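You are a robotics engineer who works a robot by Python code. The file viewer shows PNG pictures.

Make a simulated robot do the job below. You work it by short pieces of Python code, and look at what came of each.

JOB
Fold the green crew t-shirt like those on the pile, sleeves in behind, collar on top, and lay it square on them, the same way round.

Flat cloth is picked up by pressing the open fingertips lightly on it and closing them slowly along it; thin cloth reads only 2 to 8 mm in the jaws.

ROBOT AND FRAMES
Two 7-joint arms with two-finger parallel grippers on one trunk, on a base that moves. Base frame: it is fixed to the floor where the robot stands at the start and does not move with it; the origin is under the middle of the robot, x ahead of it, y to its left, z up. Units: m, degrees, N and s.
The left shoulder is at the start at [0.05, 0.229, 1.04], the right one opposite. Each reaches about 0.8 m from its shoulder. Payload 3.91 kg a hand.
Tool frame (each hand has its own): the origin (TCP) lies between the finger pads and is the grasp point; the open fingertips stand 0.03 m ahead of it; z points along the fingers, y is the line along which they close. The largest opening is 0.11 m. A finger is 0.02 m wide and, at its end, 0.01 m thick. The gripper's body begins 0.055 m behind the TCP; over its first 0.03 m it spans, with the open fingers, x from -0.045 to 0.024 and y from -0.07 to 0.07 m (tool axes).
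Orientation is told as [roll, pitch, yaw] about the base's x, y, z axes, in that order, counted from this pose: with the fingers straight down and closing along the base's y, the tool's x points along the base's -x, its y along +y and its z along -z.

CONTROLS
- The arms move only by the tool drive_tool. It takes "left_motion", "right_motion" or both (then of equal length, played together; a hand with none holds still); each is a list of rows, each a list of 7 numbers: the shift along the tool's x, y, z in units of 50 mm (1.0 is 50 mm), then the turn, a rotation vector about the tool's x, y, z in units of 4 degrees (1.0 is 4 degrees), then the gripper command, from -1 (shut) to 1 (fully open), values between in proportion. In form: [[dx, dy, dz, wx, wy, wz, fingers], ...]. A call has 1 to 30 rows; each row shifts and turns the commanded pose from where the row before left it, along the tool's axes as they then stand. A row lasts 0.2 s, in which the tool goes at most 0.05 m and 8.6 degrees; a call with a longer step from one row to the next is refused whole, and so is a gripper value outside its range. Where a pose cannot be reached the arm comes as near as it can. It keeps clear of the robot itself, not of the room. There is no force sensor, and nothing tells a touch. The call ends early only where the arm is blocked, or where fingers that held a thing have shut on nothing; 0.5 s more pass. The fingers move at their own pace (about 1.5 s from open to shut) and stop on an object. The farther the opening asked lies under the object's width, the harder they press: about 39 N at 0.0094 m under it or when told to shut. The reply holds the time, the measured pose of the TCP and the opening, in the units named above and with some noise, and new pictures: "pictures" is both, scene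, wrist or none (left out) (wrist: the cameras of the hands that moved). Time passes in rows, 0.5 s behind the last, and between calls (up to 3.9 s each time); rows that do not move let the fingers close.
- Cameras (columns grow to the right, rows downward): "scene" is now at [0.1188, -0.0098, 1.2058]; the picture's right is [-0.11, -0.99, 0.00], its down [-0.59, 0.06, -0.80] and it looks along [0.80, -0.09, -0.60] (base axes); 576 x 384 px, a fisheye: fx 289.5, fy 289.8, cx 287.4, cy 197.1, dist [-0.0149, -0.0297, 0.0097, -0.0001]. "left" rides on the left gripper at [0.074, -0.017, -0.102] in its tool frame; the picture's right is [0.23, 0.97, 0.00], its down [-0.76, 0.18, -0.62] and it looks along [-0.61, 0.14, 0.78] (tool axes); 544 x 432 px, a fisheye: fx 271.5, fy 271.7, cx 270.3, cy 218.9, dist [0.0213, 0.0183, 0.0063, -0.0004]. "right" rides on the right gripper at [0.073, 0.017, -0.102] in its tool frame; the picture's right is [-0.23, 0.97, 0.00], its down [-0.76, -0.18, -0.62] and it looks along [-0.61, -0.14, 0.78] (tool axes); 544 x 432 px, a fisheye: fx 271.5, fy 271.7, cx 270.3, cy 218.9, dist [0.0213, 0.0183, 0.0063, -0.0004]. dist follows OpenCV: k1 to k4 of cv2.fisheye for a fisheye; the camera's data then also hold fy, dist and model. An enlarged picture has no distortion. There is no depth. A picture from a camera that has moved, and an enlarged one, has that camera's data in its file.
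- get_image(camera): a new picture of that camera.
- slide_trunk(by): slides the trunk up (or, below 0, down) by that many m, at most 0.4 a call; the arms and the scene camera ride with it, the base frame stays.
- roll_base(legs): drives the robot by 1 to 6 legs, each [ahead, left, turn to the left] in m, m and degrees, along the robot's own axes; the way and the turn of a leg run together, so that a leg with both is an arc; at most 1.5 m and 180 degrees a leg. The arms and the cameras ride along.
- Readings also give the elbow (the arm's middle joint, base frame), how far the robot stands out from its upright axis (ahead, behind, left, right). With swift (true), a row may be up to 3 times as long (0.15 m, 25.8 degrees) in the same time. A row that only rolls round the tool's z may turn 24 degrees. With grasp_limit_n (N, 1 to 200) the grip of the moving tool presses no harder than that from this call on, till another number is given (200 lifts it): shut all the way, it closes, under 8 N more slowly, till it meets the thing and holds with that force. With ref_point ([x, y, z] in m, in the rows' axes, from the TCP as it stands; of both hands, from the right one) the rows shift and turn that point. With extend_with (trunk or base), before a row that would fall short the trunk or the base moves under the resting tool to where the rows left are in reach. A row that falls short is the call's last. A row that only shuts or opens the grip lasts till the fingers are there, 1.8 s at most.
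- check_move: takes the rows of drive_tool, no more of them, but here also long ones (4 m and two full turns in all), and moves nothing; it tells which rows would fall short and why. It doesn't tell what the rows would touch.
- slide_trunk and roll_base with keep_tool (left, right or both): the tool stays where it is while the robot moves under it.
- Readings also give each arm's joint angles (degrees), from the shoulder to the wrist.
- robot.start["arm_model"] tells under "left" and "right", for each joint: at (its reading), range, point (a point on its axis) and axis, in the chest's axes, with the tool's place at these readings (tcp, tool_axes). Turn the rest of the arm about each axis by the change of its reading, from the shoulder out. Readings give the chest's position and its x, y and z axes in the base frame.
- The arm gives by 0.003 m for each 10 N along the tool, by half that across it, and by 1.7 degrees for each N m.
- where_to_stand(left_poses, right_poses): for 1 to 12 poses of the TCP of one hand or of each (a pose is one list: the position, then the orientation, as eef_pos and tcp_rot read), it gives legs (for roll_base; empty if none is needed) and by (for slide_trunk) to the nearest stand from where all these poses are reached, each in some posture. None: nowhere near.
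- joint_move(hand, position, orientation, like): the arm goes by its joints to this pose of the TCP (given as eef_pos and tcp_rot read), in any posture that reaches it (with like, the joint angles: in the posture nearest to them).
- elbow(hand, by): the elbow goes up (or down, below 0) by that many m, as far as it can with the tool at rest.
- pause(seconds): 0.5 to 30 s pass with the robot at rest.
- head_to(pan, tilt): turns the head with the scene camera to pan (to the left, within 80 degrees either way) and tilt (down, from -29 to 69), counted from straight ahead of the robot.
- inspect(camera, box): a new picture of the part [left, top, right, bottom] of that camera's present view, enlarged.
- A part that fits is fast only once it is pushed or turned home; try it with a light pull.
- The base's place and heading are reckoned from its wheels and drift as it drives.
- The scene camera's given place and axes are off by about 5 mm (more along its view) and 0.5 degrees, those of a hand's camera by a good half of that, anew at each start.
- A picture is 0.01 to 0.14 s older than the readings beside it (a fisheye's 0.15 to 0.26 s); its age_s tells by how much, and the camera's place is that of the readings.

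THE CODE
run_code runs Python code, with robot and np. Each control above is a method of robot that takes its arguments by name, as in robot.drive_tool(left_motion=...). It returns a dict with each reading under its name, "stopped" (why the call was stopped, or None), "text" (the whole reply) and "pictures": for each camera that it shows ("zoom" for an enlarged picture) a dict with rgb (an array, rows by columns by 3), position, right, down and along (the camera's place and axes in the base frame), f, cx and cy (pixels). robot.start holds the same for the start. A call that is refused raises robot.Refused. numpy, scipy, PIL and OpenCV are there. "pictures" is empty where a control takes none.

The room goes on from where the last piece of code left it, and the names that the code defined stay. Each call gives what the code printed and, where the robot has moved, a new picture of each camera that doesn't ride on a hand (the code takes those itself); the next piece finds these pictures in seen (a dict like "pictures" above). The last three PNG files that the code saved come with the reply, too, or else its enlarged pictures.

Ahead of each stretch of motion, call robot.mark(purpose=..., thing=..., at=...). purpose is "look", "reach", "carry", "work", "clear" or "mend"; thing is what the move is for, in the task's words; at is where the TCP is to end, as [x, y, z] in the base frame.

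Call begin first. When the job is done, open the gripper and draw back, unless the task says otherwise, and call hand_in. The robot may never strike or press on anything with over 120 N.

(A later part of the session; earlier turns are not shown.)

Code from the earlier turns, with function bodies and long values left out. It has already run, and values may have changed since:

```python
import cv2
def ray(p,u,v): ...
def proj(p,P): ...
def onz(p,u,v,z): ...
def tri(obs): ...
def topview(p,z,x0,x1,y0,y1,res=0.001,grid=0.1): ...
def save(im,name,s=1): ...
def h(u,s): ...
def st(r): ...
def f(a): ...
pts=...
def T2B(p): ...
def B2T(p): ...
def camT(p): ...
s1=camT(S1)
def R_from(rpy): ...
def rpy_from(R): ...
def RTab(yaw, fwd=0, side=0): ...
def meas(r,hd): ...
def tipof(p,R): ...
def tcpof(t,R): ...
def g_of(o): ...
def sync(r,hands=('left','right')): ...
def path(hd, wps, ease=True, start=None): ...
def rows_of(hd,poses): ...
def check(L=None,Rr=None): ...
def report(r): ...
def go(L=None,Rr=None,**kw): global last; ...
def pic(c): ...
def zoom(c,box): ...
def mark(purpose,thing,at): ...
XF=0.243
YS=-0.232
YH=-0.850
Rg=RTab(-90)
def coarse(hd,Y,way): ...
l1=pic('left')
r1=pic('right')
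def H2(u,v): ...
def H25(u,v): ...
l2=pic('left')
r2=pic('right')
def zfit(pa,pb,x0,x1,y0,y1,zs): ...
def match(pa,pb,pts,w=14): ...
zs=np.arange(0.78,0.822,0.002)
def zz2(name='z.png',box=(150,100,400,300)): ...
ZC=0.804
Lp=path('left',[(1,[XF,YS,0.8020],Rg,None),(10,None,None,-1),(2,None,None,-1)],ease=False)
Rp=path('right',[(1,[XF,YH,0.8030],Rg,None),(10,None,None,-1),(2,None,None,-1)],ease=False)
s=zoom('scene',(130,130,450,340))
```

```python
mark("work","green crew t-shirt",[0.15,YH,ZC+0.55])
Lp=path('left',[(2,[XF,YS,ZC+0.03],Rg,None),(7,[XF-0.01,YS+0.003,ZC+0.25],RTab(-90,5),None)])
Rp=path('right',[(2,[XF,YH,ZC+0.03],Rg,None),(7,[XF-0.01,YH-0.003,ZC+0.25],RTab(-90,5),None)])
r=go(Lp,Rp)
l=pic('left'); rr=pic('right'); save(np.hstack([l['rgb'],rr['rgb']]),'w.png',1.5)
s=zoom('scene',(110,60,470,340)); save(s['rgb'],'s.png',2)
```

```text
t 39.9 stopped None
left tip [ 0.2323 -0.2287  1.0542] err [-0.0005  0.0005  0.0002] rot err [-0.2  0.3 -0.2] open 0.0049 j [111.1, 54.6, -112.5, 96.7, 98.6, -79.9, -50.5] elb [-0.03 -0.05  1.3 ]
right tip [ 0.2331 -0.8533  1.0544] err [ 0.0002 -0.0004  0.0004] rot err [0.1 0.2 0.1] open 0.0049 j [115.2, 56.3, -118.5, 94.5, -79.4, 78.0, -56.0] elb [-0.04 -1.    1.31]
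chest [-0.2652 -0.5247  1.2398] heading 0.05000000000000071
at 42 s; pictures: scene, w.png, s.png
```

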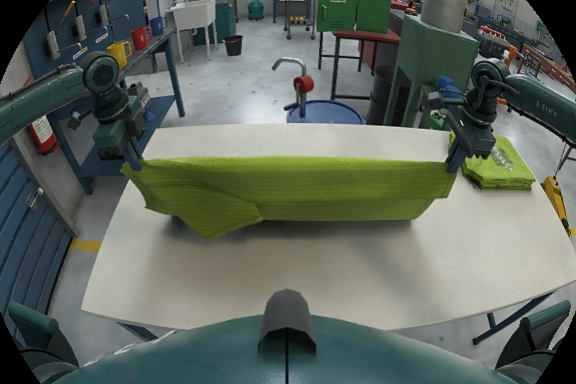

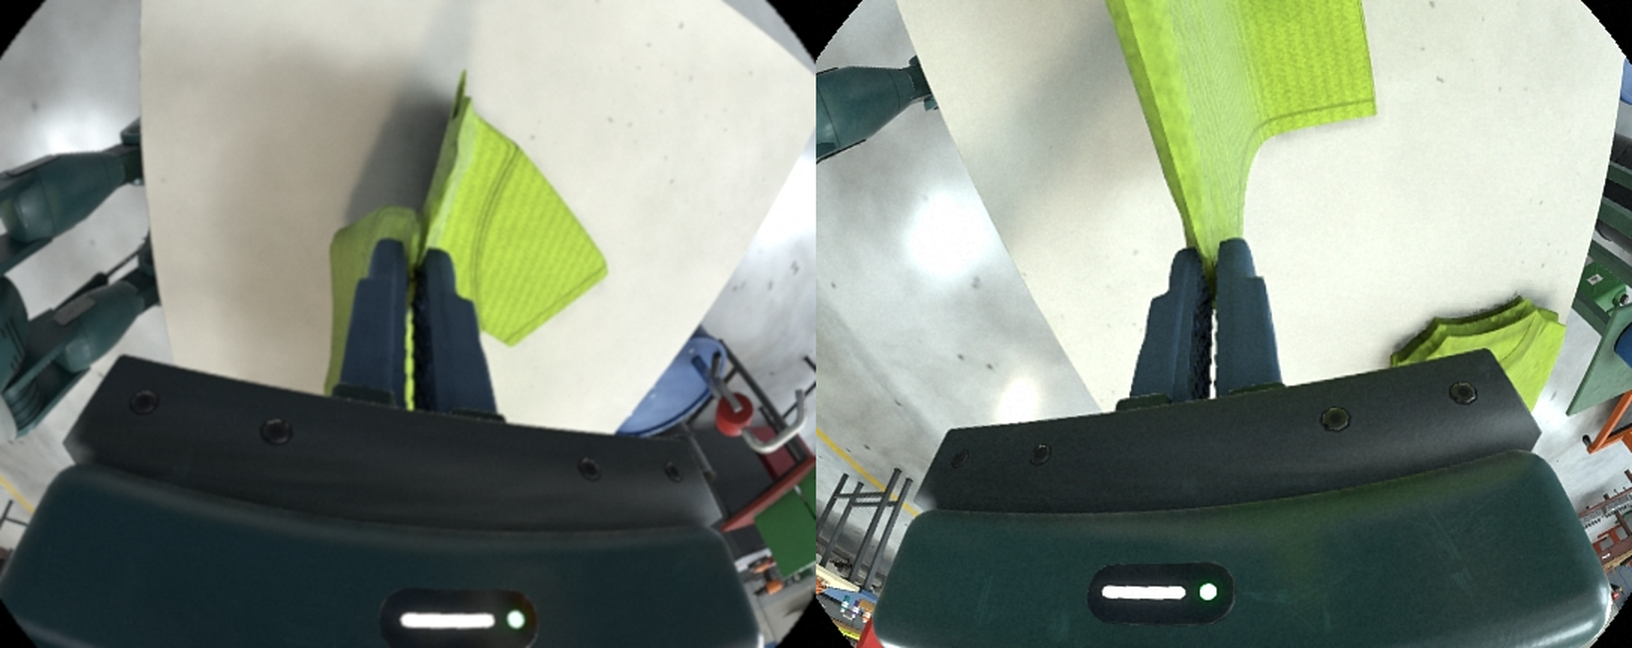

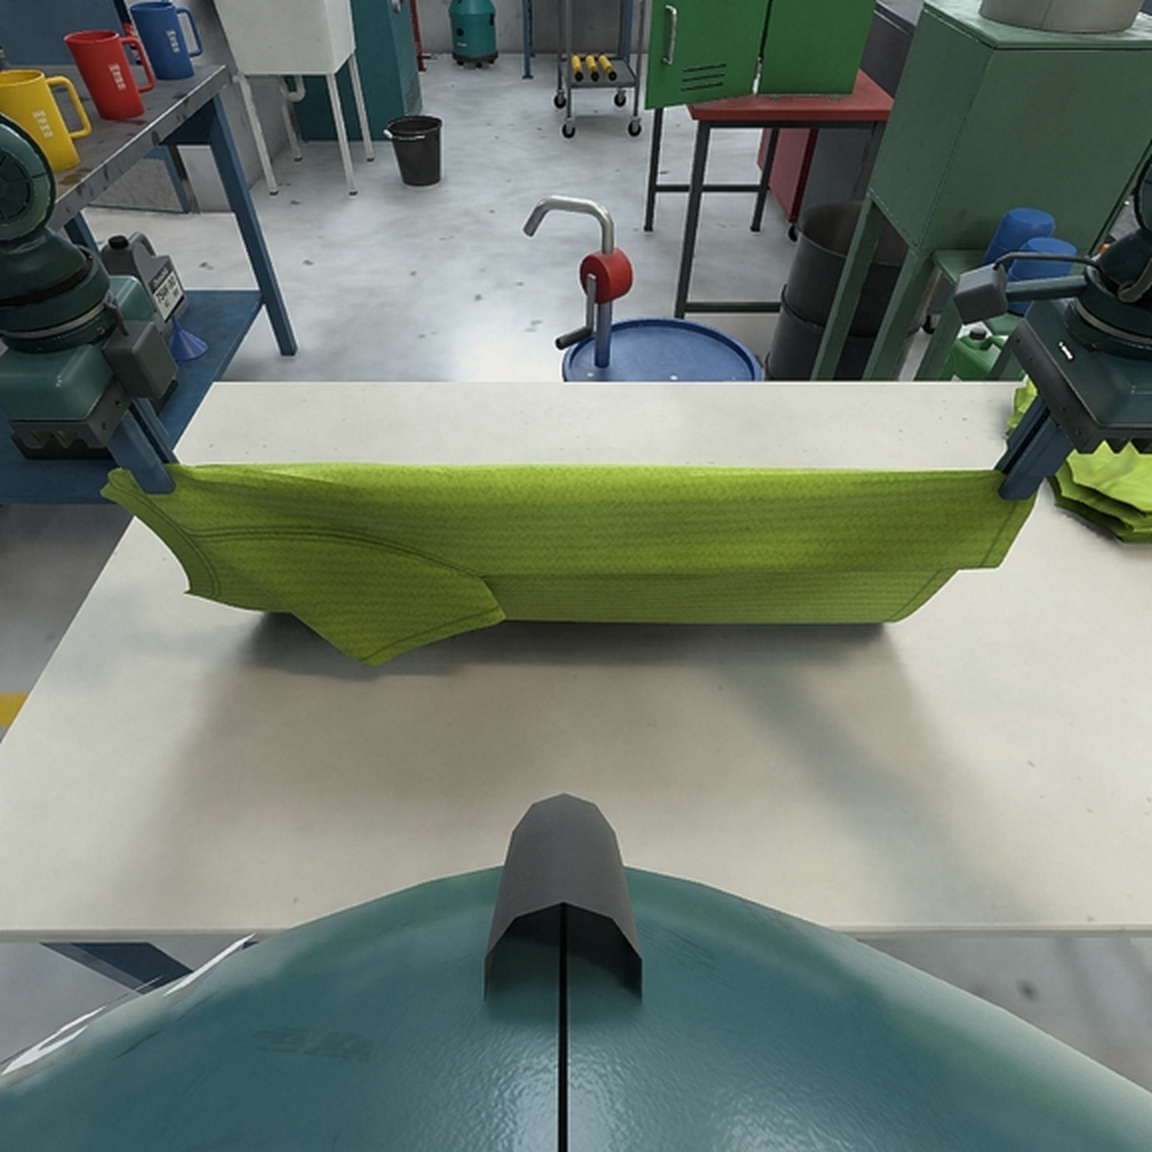

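```python
YL=YS+0.003; YR=YH-0.003
def both(wl,ease=True):
    return (path('left',[(n,[x,YL,ZC+z],RTab(-90,fw),g) for n,x,z,fw,g in wl],ease=ease),
            path('right',[(n,[x,YR,ZC+z],RTab(-90,fw),g) for n,x,z,fw,g in wl],ease=ease))
Lp,Rp=both([(2,0.225,0.29,6,None),(6,0.16,0.47,10,None),(3,0.145,0.51,10,None)])
check(Lp,Rp)
r=go(Lp,Rp)
l=pic('left'); rr=pic('right'); save(np.hstack([l['rgb'],rr['rgb']]),'w.png',1.5)
s=pic('scene'); save(s['rgb'],'s.png',2.5)
```

```text
left_motion 11 max step 0.037 max turn 0.7
right_motion 11 max step 0.037 max turn 0.7
every row is in reach
t 45.1 stopped None
left tip [ 0.1443 -0.2293  1.3141] err [-0.0005 -0.0003  0.0002] rot err [ 0.1  0.4 -0.2] open 0.0049 j [140.0, 55.3, -100.6, 95.7, 115.4, -110.2, -47.3] elb [-0.09 -0.05  1.39]
right tip [ 0.1452 -0.8527  1.3146] err [0.0002 0.0002 0.0006] rot err [0.2 0.  0. ] open 0.0049 j [143.7, 57.8, -106.1, 93.7, -65.2, 109.6, -53.2] elb [-0.11 -1.01  1.38]
chest [-0.2654 -0.5247  1.24  ] heading 0.05000000000000071
at 46 s; pictures: scene, w.png, s.png
```

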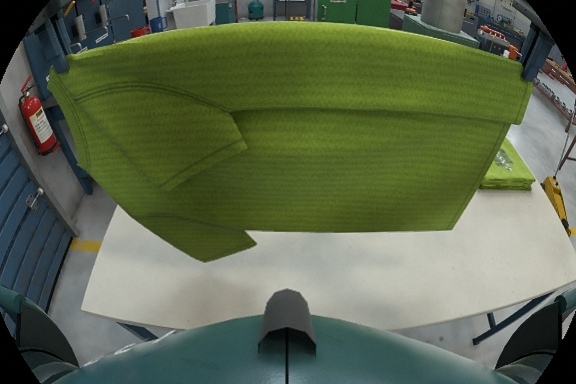

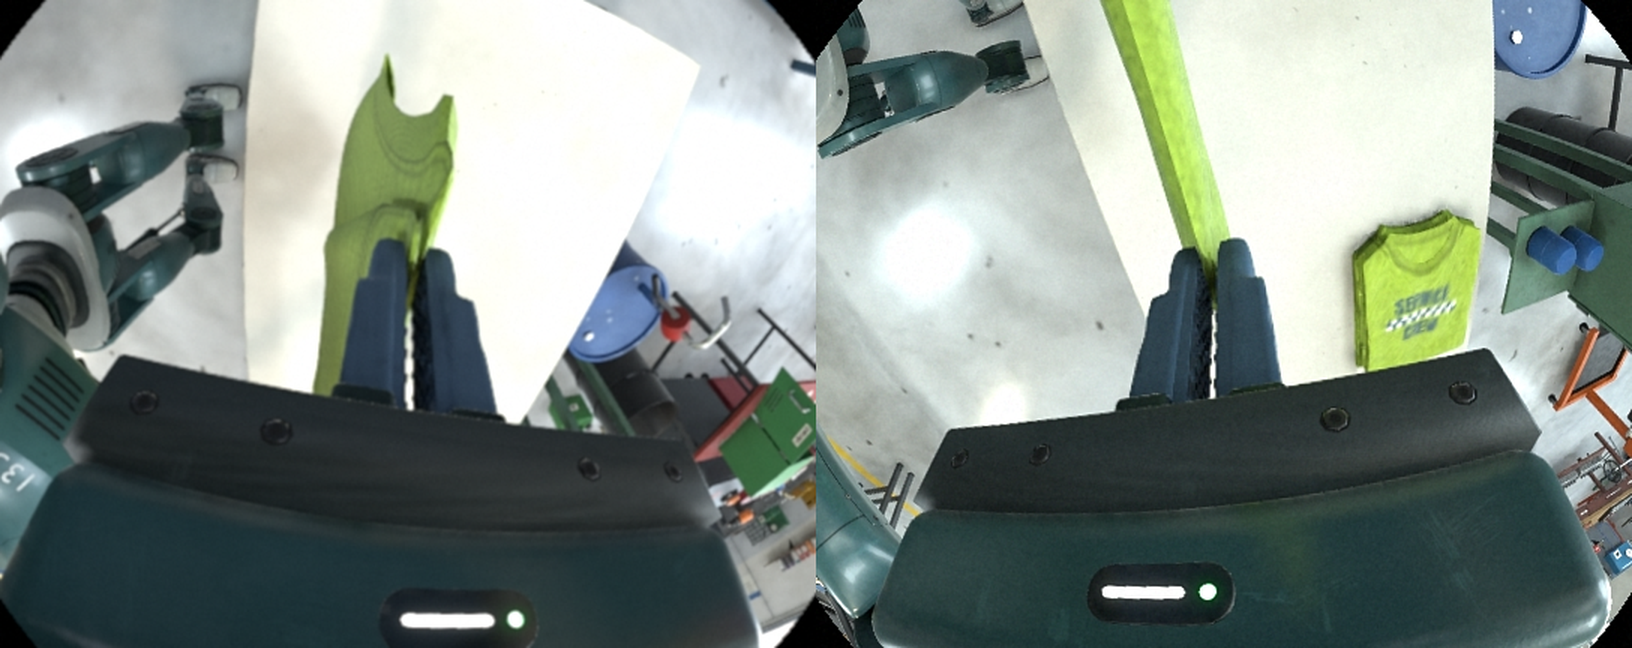

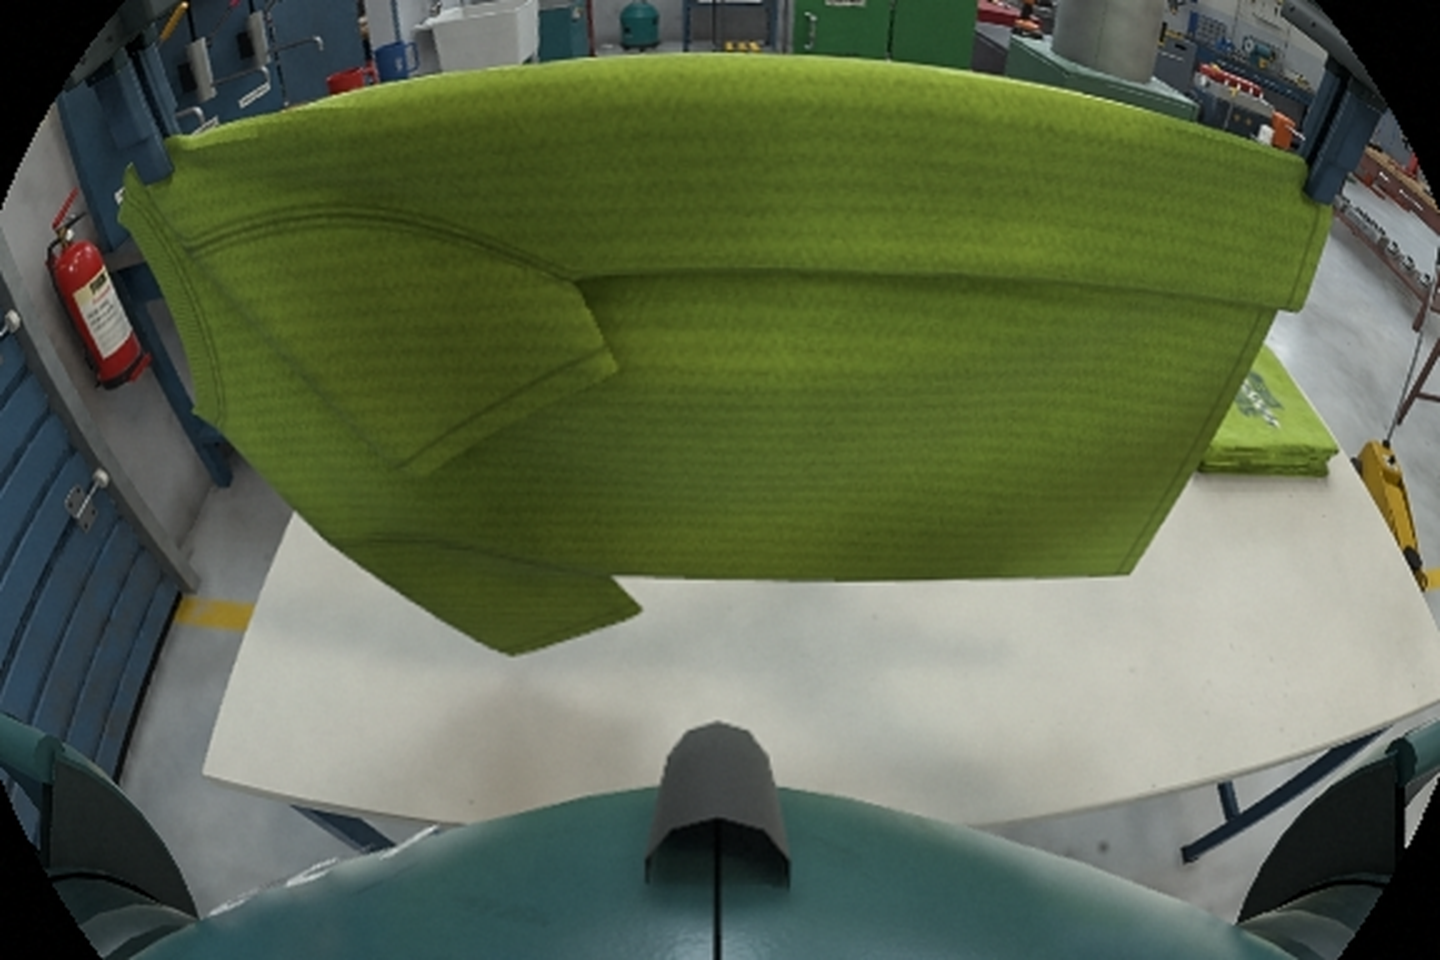

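```python
def onx(p,u,v,x):
    d=ray(p,u,v); o=np.array(p['position']); return o+d*(x-o[0])/d[0]
s3=s
for nm,uv in [('far tip',(513,656)),('far sleeve in',(642,609)),('far armpit',(612,575)),('far hem',(1130,574)),('far shoulder',(335,540)),('near hem',(1298,311)),('near armpit',(577,280)),('near tip',(410,475)),('collar far',(195,413)),('Ltip',(158,180)),('Rtip',(1316,203))]:
    print(nm,[f(onx(s3,*H25(*uv),x)-[0,0,ZC]) for x in (0.135,0.15)])
# the table and shirt again with the true table height
for k,(a,b) in pts.items(): print(k,f(onz(s1,h(b[0],2.5),h(b[1],2.5),0.80)))
rp=rr
print('pile from right cam',[f(onz(rp,h(u-816,1.5),h(v,1.5),0.848)) for u,v in [(1366,243),(1382,229),(1447,213),(1480,228)]])
```

```text
far tip [array([ 0.135 , -0.351 ,  0.0553]), array([ 0.15  , -0.342 ,  0.0279])]
far sleeve in [array([ 0.135 , -0.4693,  0.1336]), array([ 0.15  , -0.4664,  0.1103])]
far armpit [array([ 0.135 , -0.452 ,  0.1769]), array([ 0.15  , -0.4482,  0.1558])]
far hem [array([ 0.135 , -0.8554,  0.1633]), array([ 0.15  , -0.8724,  0.1415])]
far shoulder [array([ 0.135 , -0.2479,  0.2122]), array([ 0.15  , -0.2336,  0.1929])]
near hem [array([ 0.135 , -0.8739,  0.4234]), array([ 0.15  , -0.8919,  0.4151])]
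near armpit [array([ 0.135 , -0.4601,  0.4106]), array([ 0.15  , -0.4567,  0.4017])]
near tip [array([ 0.135 , -0.3343,  0.2794]), array([ 0.15  , -0.3245,  0.2636])]
collar far [array([ 0.135 , -0.186 ,  0.3411]), array([ 0.15  , -0.1685,  0.3285])]
Ltip [array([ 0.135 , -0.2395,  0.5024]), array([ 0.15  , -0.2247,  0.4982])]
Rtip [array([ 0.135 , -0.851 ,  0.4959]), array([ 0.15  , -0.8678,  0.4913])]
hem near [ 0.1292 -0.8682  0.8   ]
hem far [ 0.6143 -0.8656  0.8   ]
collar near [ 0.298  -0.1715  0.8   ]
collar far [ 0.4509 -0.1729  0.8   ]
shoulder near [ 0.1677 -0.2314  0.8   ]
sleeve near in [ 0.0817 -0.4756  0.8   ]
armpit near [ 0.1268 -0.4579  0.8   ]
table nl [-0.0009 -0.0055  0.8   ]
table fl [ 0.7435 -0.006   0.8   ]
table nr [-0.0083 -1.5775  0.8   ]
far sleeve in [ 0.6705 -0.4744  0.8   ]
pile from right cam [array([ 0.429 , -1.1398,  0.848 ]), array([ 0.4629, -1.12  ,  0.848 ]), array([ 0.6095, -1.1204,  0.848 ]), array([ 0.7007, -1.1728,  0.848 ])]
at 46 s; pictures: none, as the robot has not moved
```

```python
mark("work","green crew t-shirt",[0.42,YH,ZC+0.28])
Lp,Rp=both([(3,0.175,0.487,10,None),(11,0.39,0.275,15,None),(3,0.42,0.245,15,None)])
check(Lp,Rp)
r=go(Lp,Rp)
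l=pic('left'); rr=pic('right'); save(np.hstack([l['rgb'],rr['rgb']]),'w.png',1.5)
s=zoom('scene',(130,50,450,340)); save(s['rgb'],'s.png',2)
save(topview(s,0.792,-0.05,0.85,-1.1,0.0,res=0.001,grid=0.05),'top.png')
```

```text
left_motion 17 max step 0.033 max turn 0.5
right_motion 17 max step 0.033 max turn 0.5
every row is in reach
t 50.3 stopped None
left tip [ 0.4198 -0.2288  1.0488] err [-0.      0.0003 -0.0002] rot err [-0.2  0.3 -0.3] open 0.0049 j [97.7, 27.1, -105.8, 42.5, 100.1, -72.6, -75.3] elb [ 0.07 -0.17  1.27]
right tip [ 0.4203 -0.8532  1.0494] err [ 0.0004 -0.0002  0.0004] rot err [-0.   0.2  0.1] open 0.0049 j [99.0, 27.2, -111.4, 38.2, -73.8, 71.2, -80.9] elb [ 0.07 -0.88  1.28]
chest [-0.2656 -0.5247  1.24  ] heading 0.05000000000000071
at 52 s; pictures: scene, w.png, s.png, top.png
```

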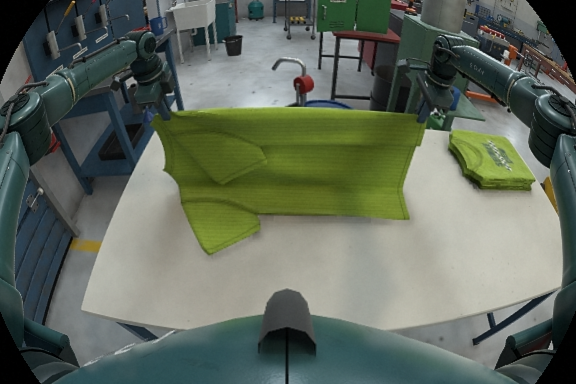

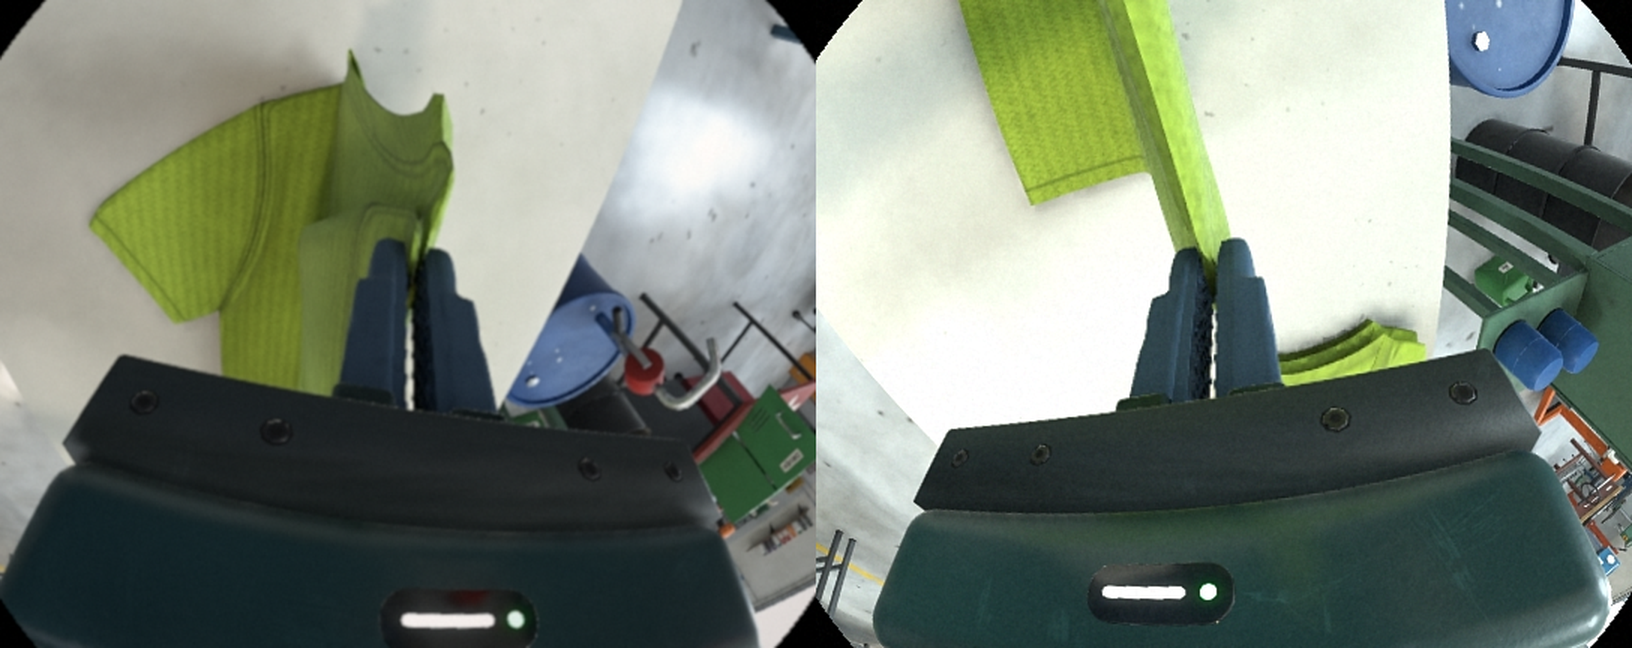

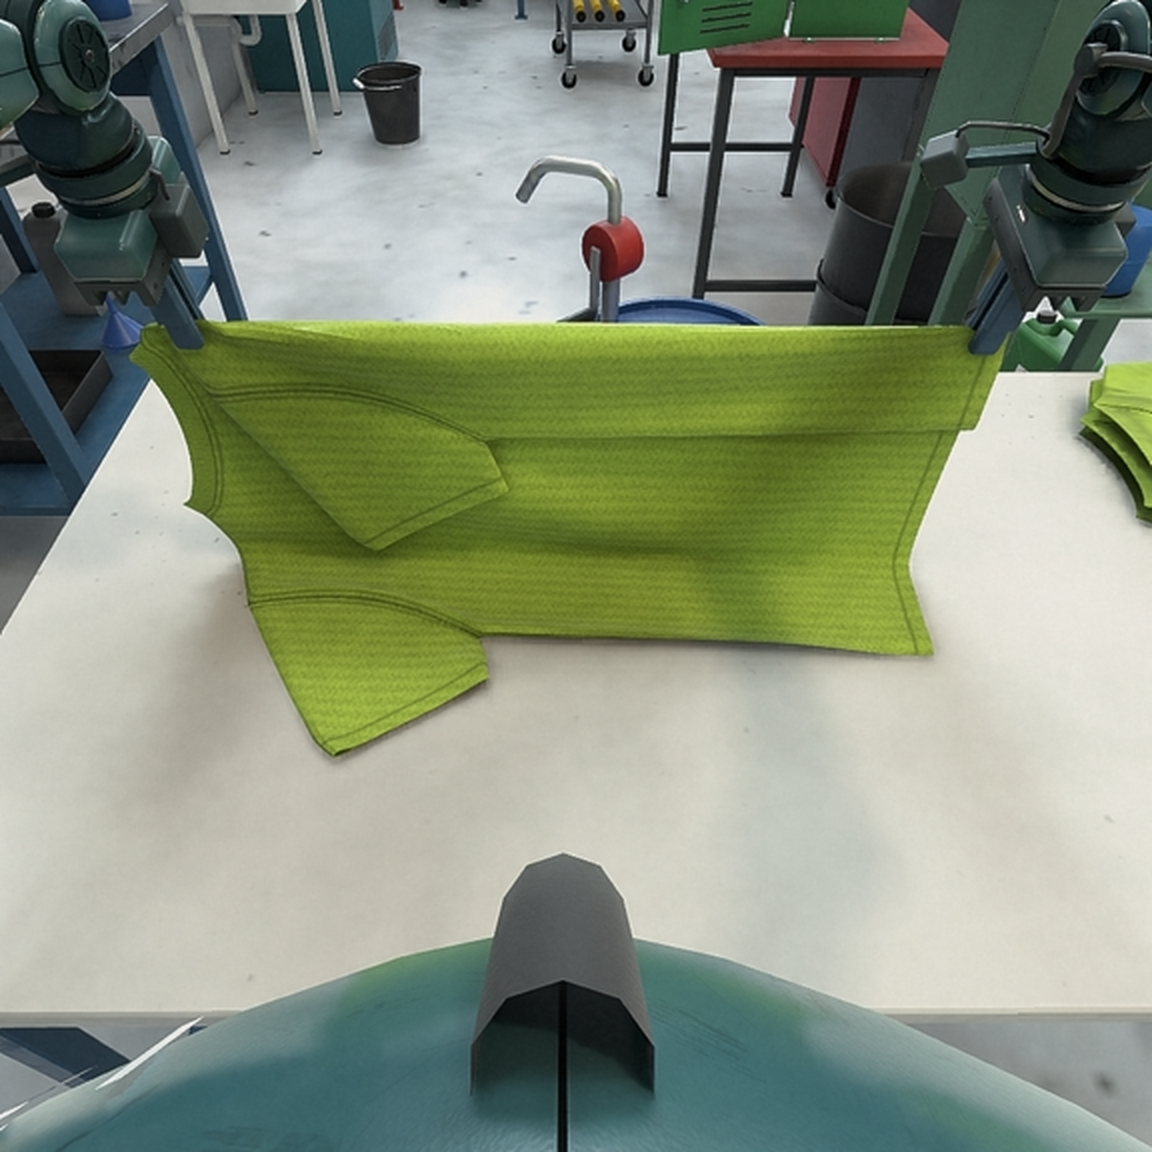

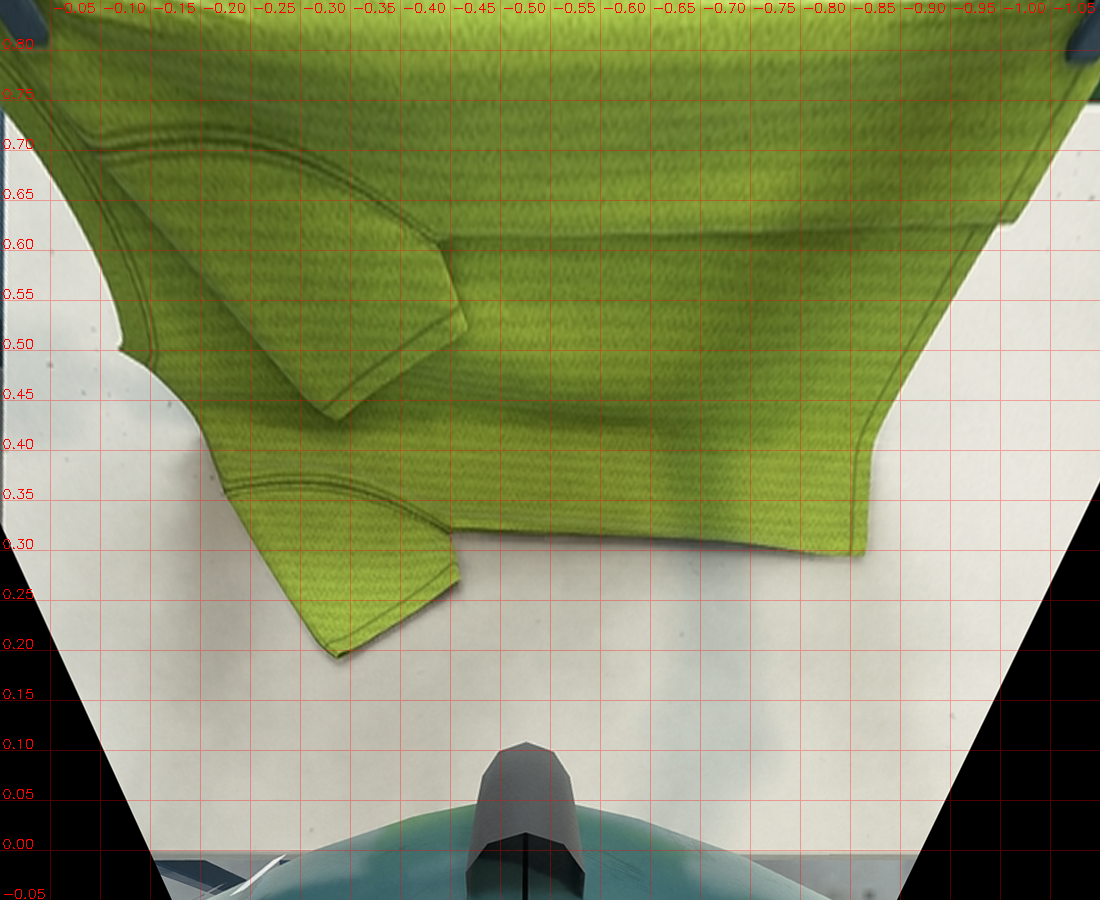

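```python
mark("work","green crew t-shirt",[0.17,YH,ZC+0.04])
Lp=path('left',[(2,[0.405,YL,ZC+0.232],RTab(-90,16),None),(8,[0.28,YL,ZC+0.105],RTab(-90,25),None)])
Rp=path('right',[(2,[0.402,YR,ZC+0.232],RTab(-90,16),None),(8,[0.262,YR,ZC+0.105],RTab(-90,25),None)])
r=go(Lp,Rp)
l=pic('left'); rr=pic('right'); save(np.hstack([l['rgb'],rr['rgb']]),'w.png',1.5)
s=zoom('scene',(130,50,450,340)); save(s['rgb'],'s.png',2)
a=topview(l,0.806,0.1,0.55,-0.45,-0.1,res=0.0006,grid=0.05); b=topview(rr,0.806,0.1,0.55,-1.0,-0.65,res=0.0006,grid=0.05)
save(np.hstack([a,b]),'t.png')
```

```text
t 54.6 stopped None
left tip [ 0.2794 -0.2286  0.9093] err [-0.0005  0.0004  0.0003] rot err [ 0.   0.1 -0. ] open 0.0049 j [94.7, 53.8, -121.1, 98.6, 64.9, -46.9, -31.6] elb [-0.02 -0.06  1.25]
right tip [ 0.2617 -0.8526  0.9098] err [-0.0002  0.0004  0.0008] rot err [-0.   0.1  0.1] open 0.0046 j [96.1, 59.2, -122.8, 100.9, -115.0, 45.4, -35.3] elb [-0.04 -1.01  1.25]
chest [-0.2655 -0.5247  1.2414] heading 0.05000000000000071
at 55 s; pictures: scene, w.png, s.png, t.png
```

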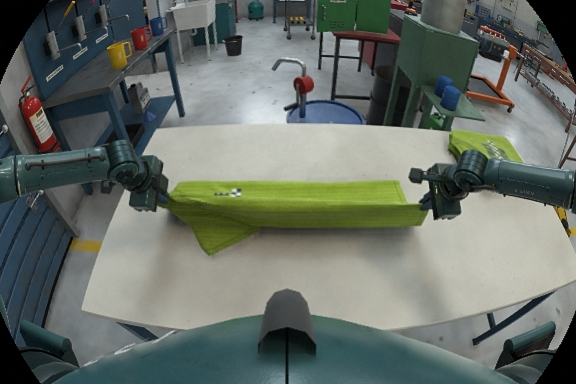

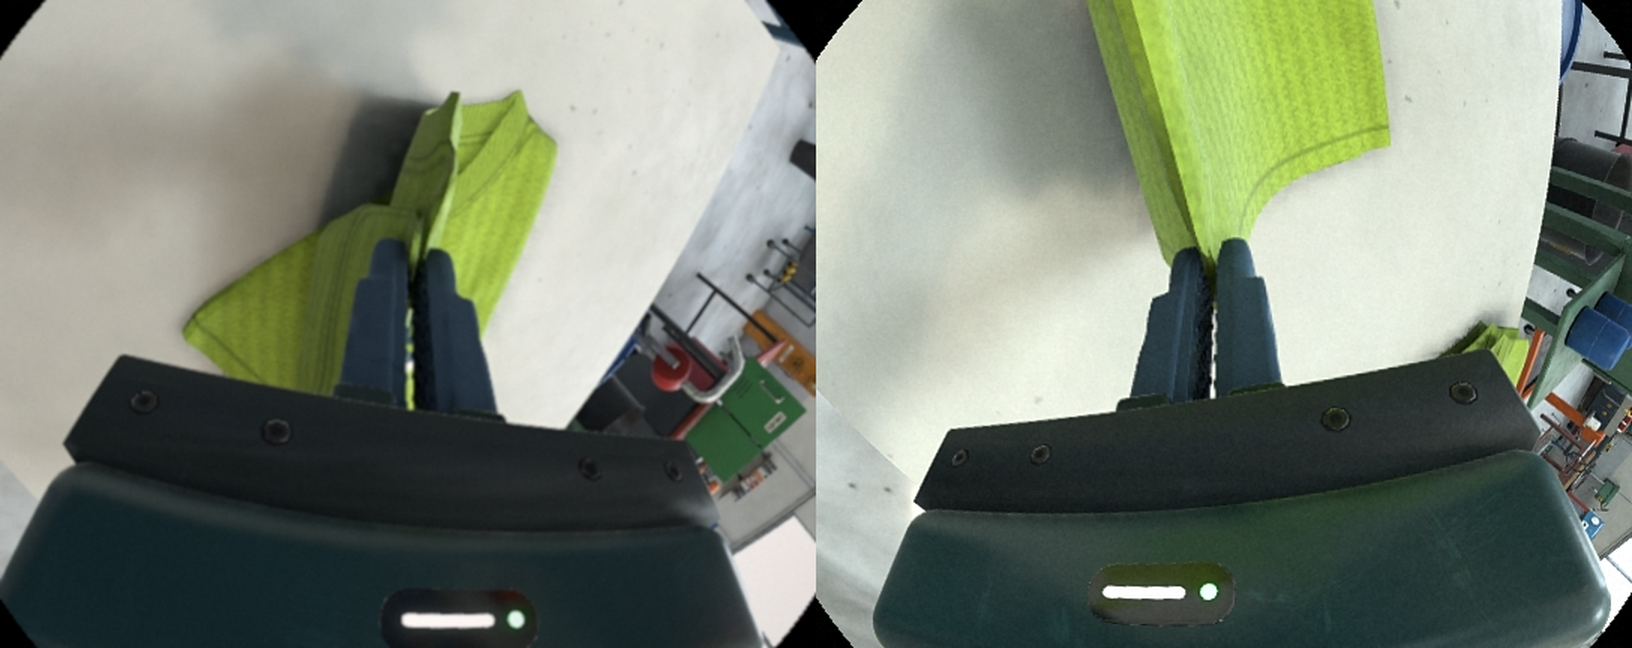

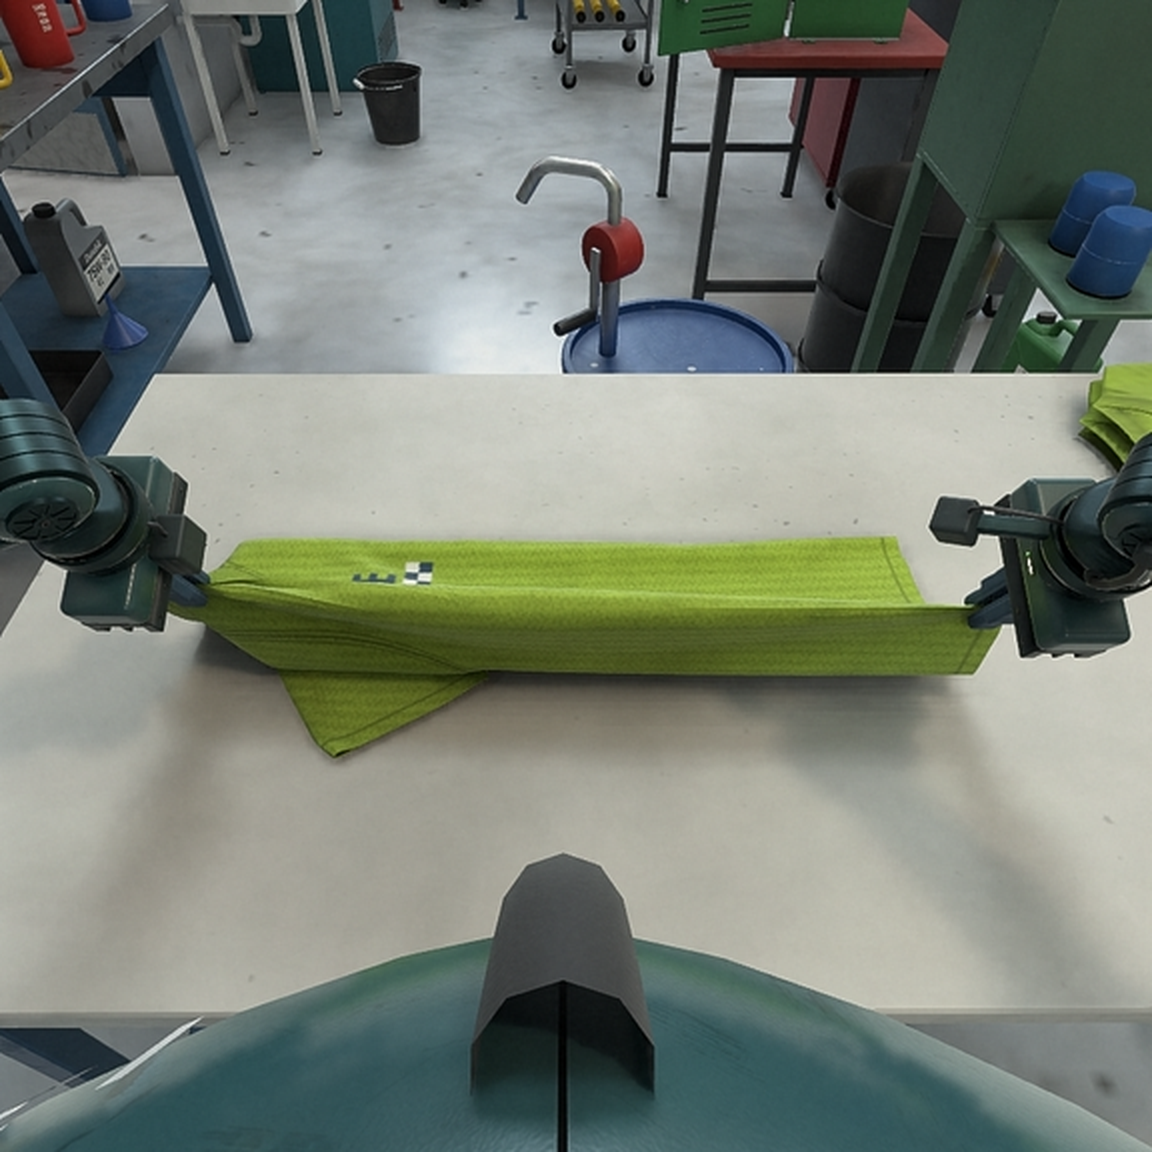

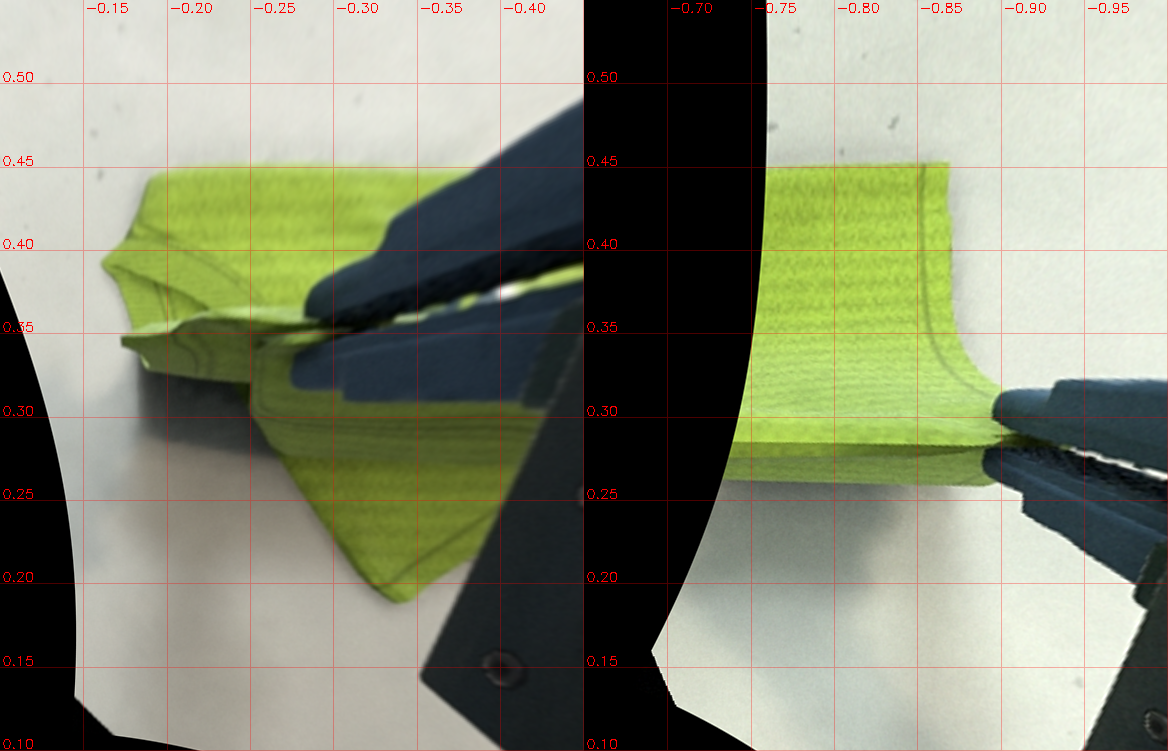

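```python
Lp=path('left',[(2,[0.274,YL,ZC+0.078],RTab(-90,28),None),(6,[0.212,YL,ZC+0.020],RTab(-90,33),None),(2,[0.203,YL,ZC+0.014],RTab(-90,34),None)])
Rp=path('right',[(2,[0.268,YR,ZC+0.078],RTab(-90,28),None),(6,[0.210,YR,ZC+0.020],RTab(-90,33),None),(2,[0.201,YR,ZC+0.014],RTab(-90,34),None)])
check(Lp,Rp)
r=go(Lp,Rp)
l=pic('left'); rr=pic('right'); save(np.hstack([l['rgb'],rr['rgb']]),'w.png',1.5)
s=zoom('scene',(140,100,440,340)); save(s['rgb'],'s.png',2)
save(topview(s,0.797,0.05,0.6,-1.0,-0.1,res=0.0007,grid=0.05),'top.png')
```

```text
left_motion 10 max step 0.017 max turn 1.5
right_motion 10 max step 0.017 max turn 1.5
every row is in reach
t 57.7 stopped None
left tip [ 0.2026 -0.2283  0.8191] err [-0.0002  0.0007  0.0012] rot err [ 0.   0.3 -0.1] open 0.0049 j [74.0, 61.0, -118.6, 109.2, 21.1, -43.8, -1.6] elb [-0.06 -0.03  1.19]
right tip [ 0.2005 -0.8531  0.8191] err [-0.0005 -0.      0.0011] rot err [-0.1 -0.   0. ] open 0.0046 j [73.7, 64.8, -118.2, 107.7, -158.4, 39.4, -5.2] elb [-0.08 -1.03  1.19]
chest [-0.2655 -0.5247  1.2414] heading 0.05000000000000071
at 60 s; pictures: scene, w.png, s.png, top.png
```

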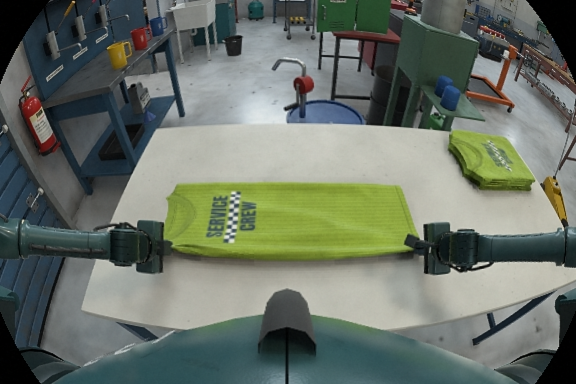

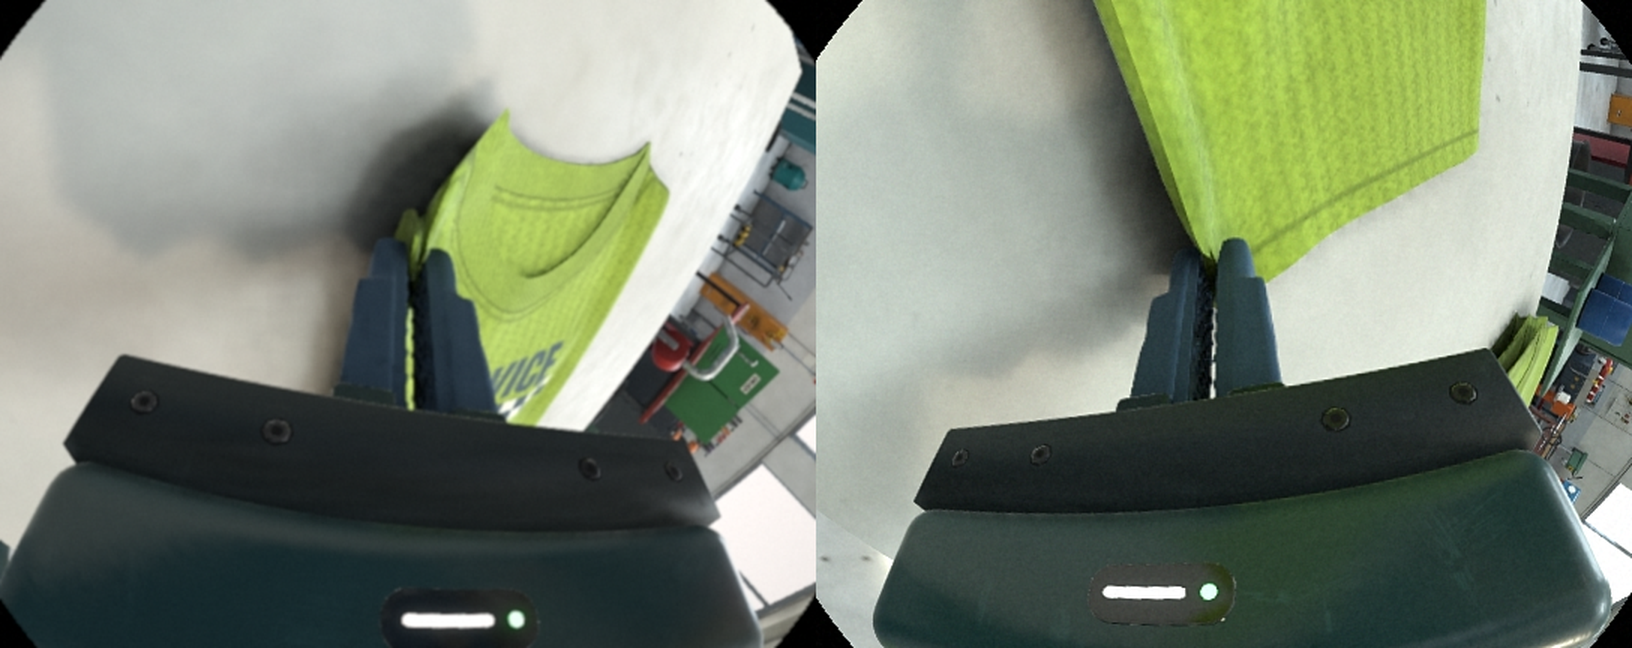

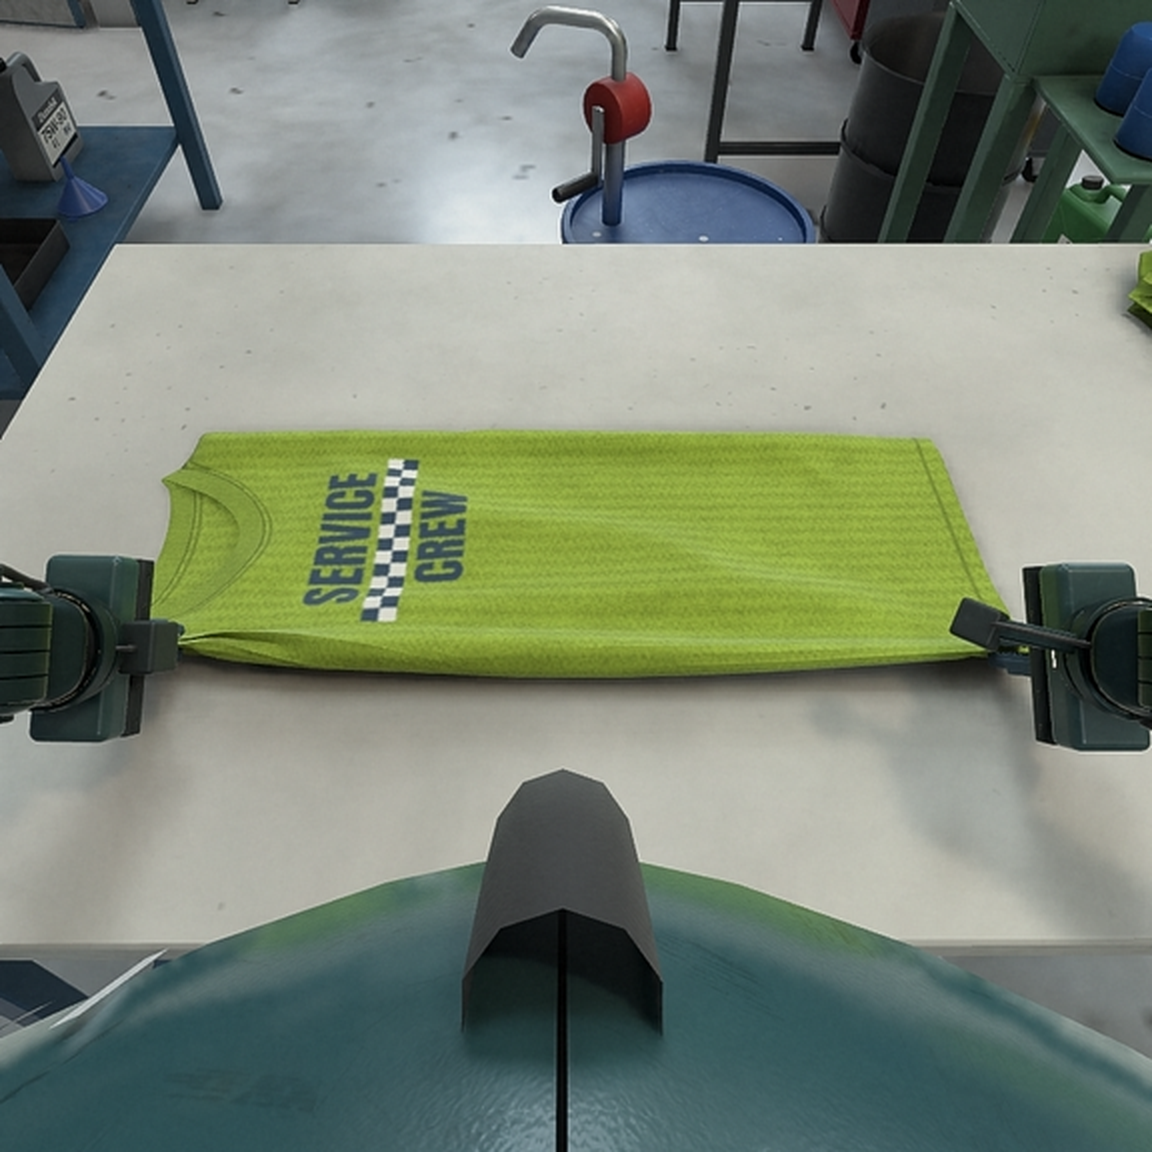

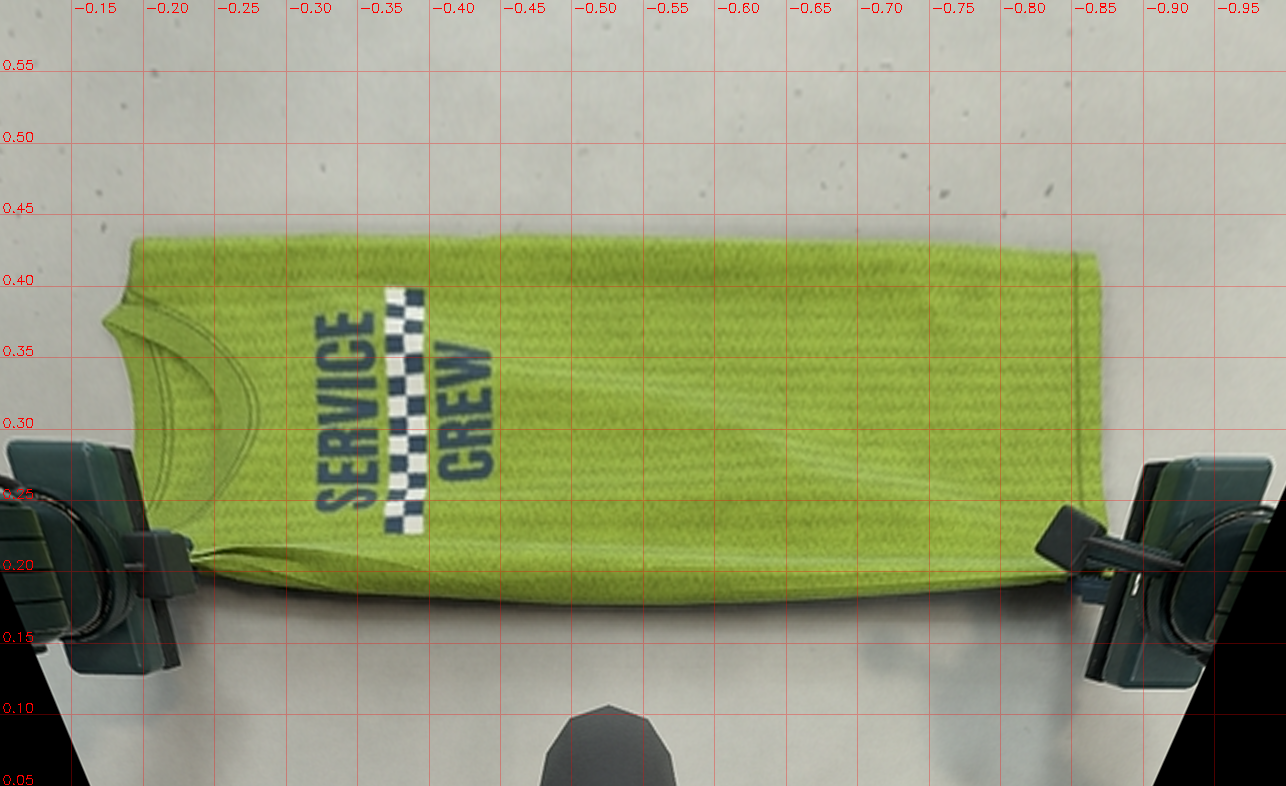

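```python
mark("clear","green crew t-shirt",[0.14,YH,ZC+0.13])
go_=g_of(0.035)
Lp=path('left',[(3,[0.200,YL,ZC+0.017],None,go_),(2,[0.192,YL,ZC+0.021],None,go_),(6,[0.15,YL,ZC+0.11],RTab(-90,20),g_of(0.05))])
Rp=path('right',[(3,[0.198,YR,ZC+0.017],None,go_),(2,[0.190,YR,ZC+0.021],None,go_),(6,[0.15,YR,ZC+0.11],RTab(-90,20),g_of(0.05))])
check(Lp,Rp)
r=go(Lp,Rp)
l=pic('left'); rr=pic('right'); save(np.hstack([l['rgb'],rr['rgb']]),'w.png',1.5)
s=zoom('scene',(140,100,440,340)); save(s['rgb'],'s.png',2)
save(topview(s,0.797,0.05,0.6,-1.0,-0.1,res=0.0007,grid=0.05),'top.png')
```

```text
left_motion 11 max step 0.025 max turn 2.3
right_motion 11 max step 0.025 max turn 2.3
every row is in reach
t 68.7 stopped None
left tip [ 0.1495 -0.2288  0.9137] err [-0.0004  0.0003 -0.0003] rot err [-0.2  0.1  0.1] open 0.0498 j [94.3, 70.6, -120.5, 124.3, 56.1, -57.7, -24.4] elb [-0.09 -0.01  1.24]
right tip [ 0.15   -0.8527  0.9143] err [-0.      0.0002  0.0003] rot err [ 0.2 -0.1  0.1] open 0.0505 j [91.8, 75.6, -116.9, 122.2, -121.6, 56.3, -32.8] elb [-0.12 -1.05  1.23]
chest [-0.2655 -0.5248  1.2408] heading 0.05000000000000071
at 69 s; pictures: scene, w.png, s.png, top.png
```

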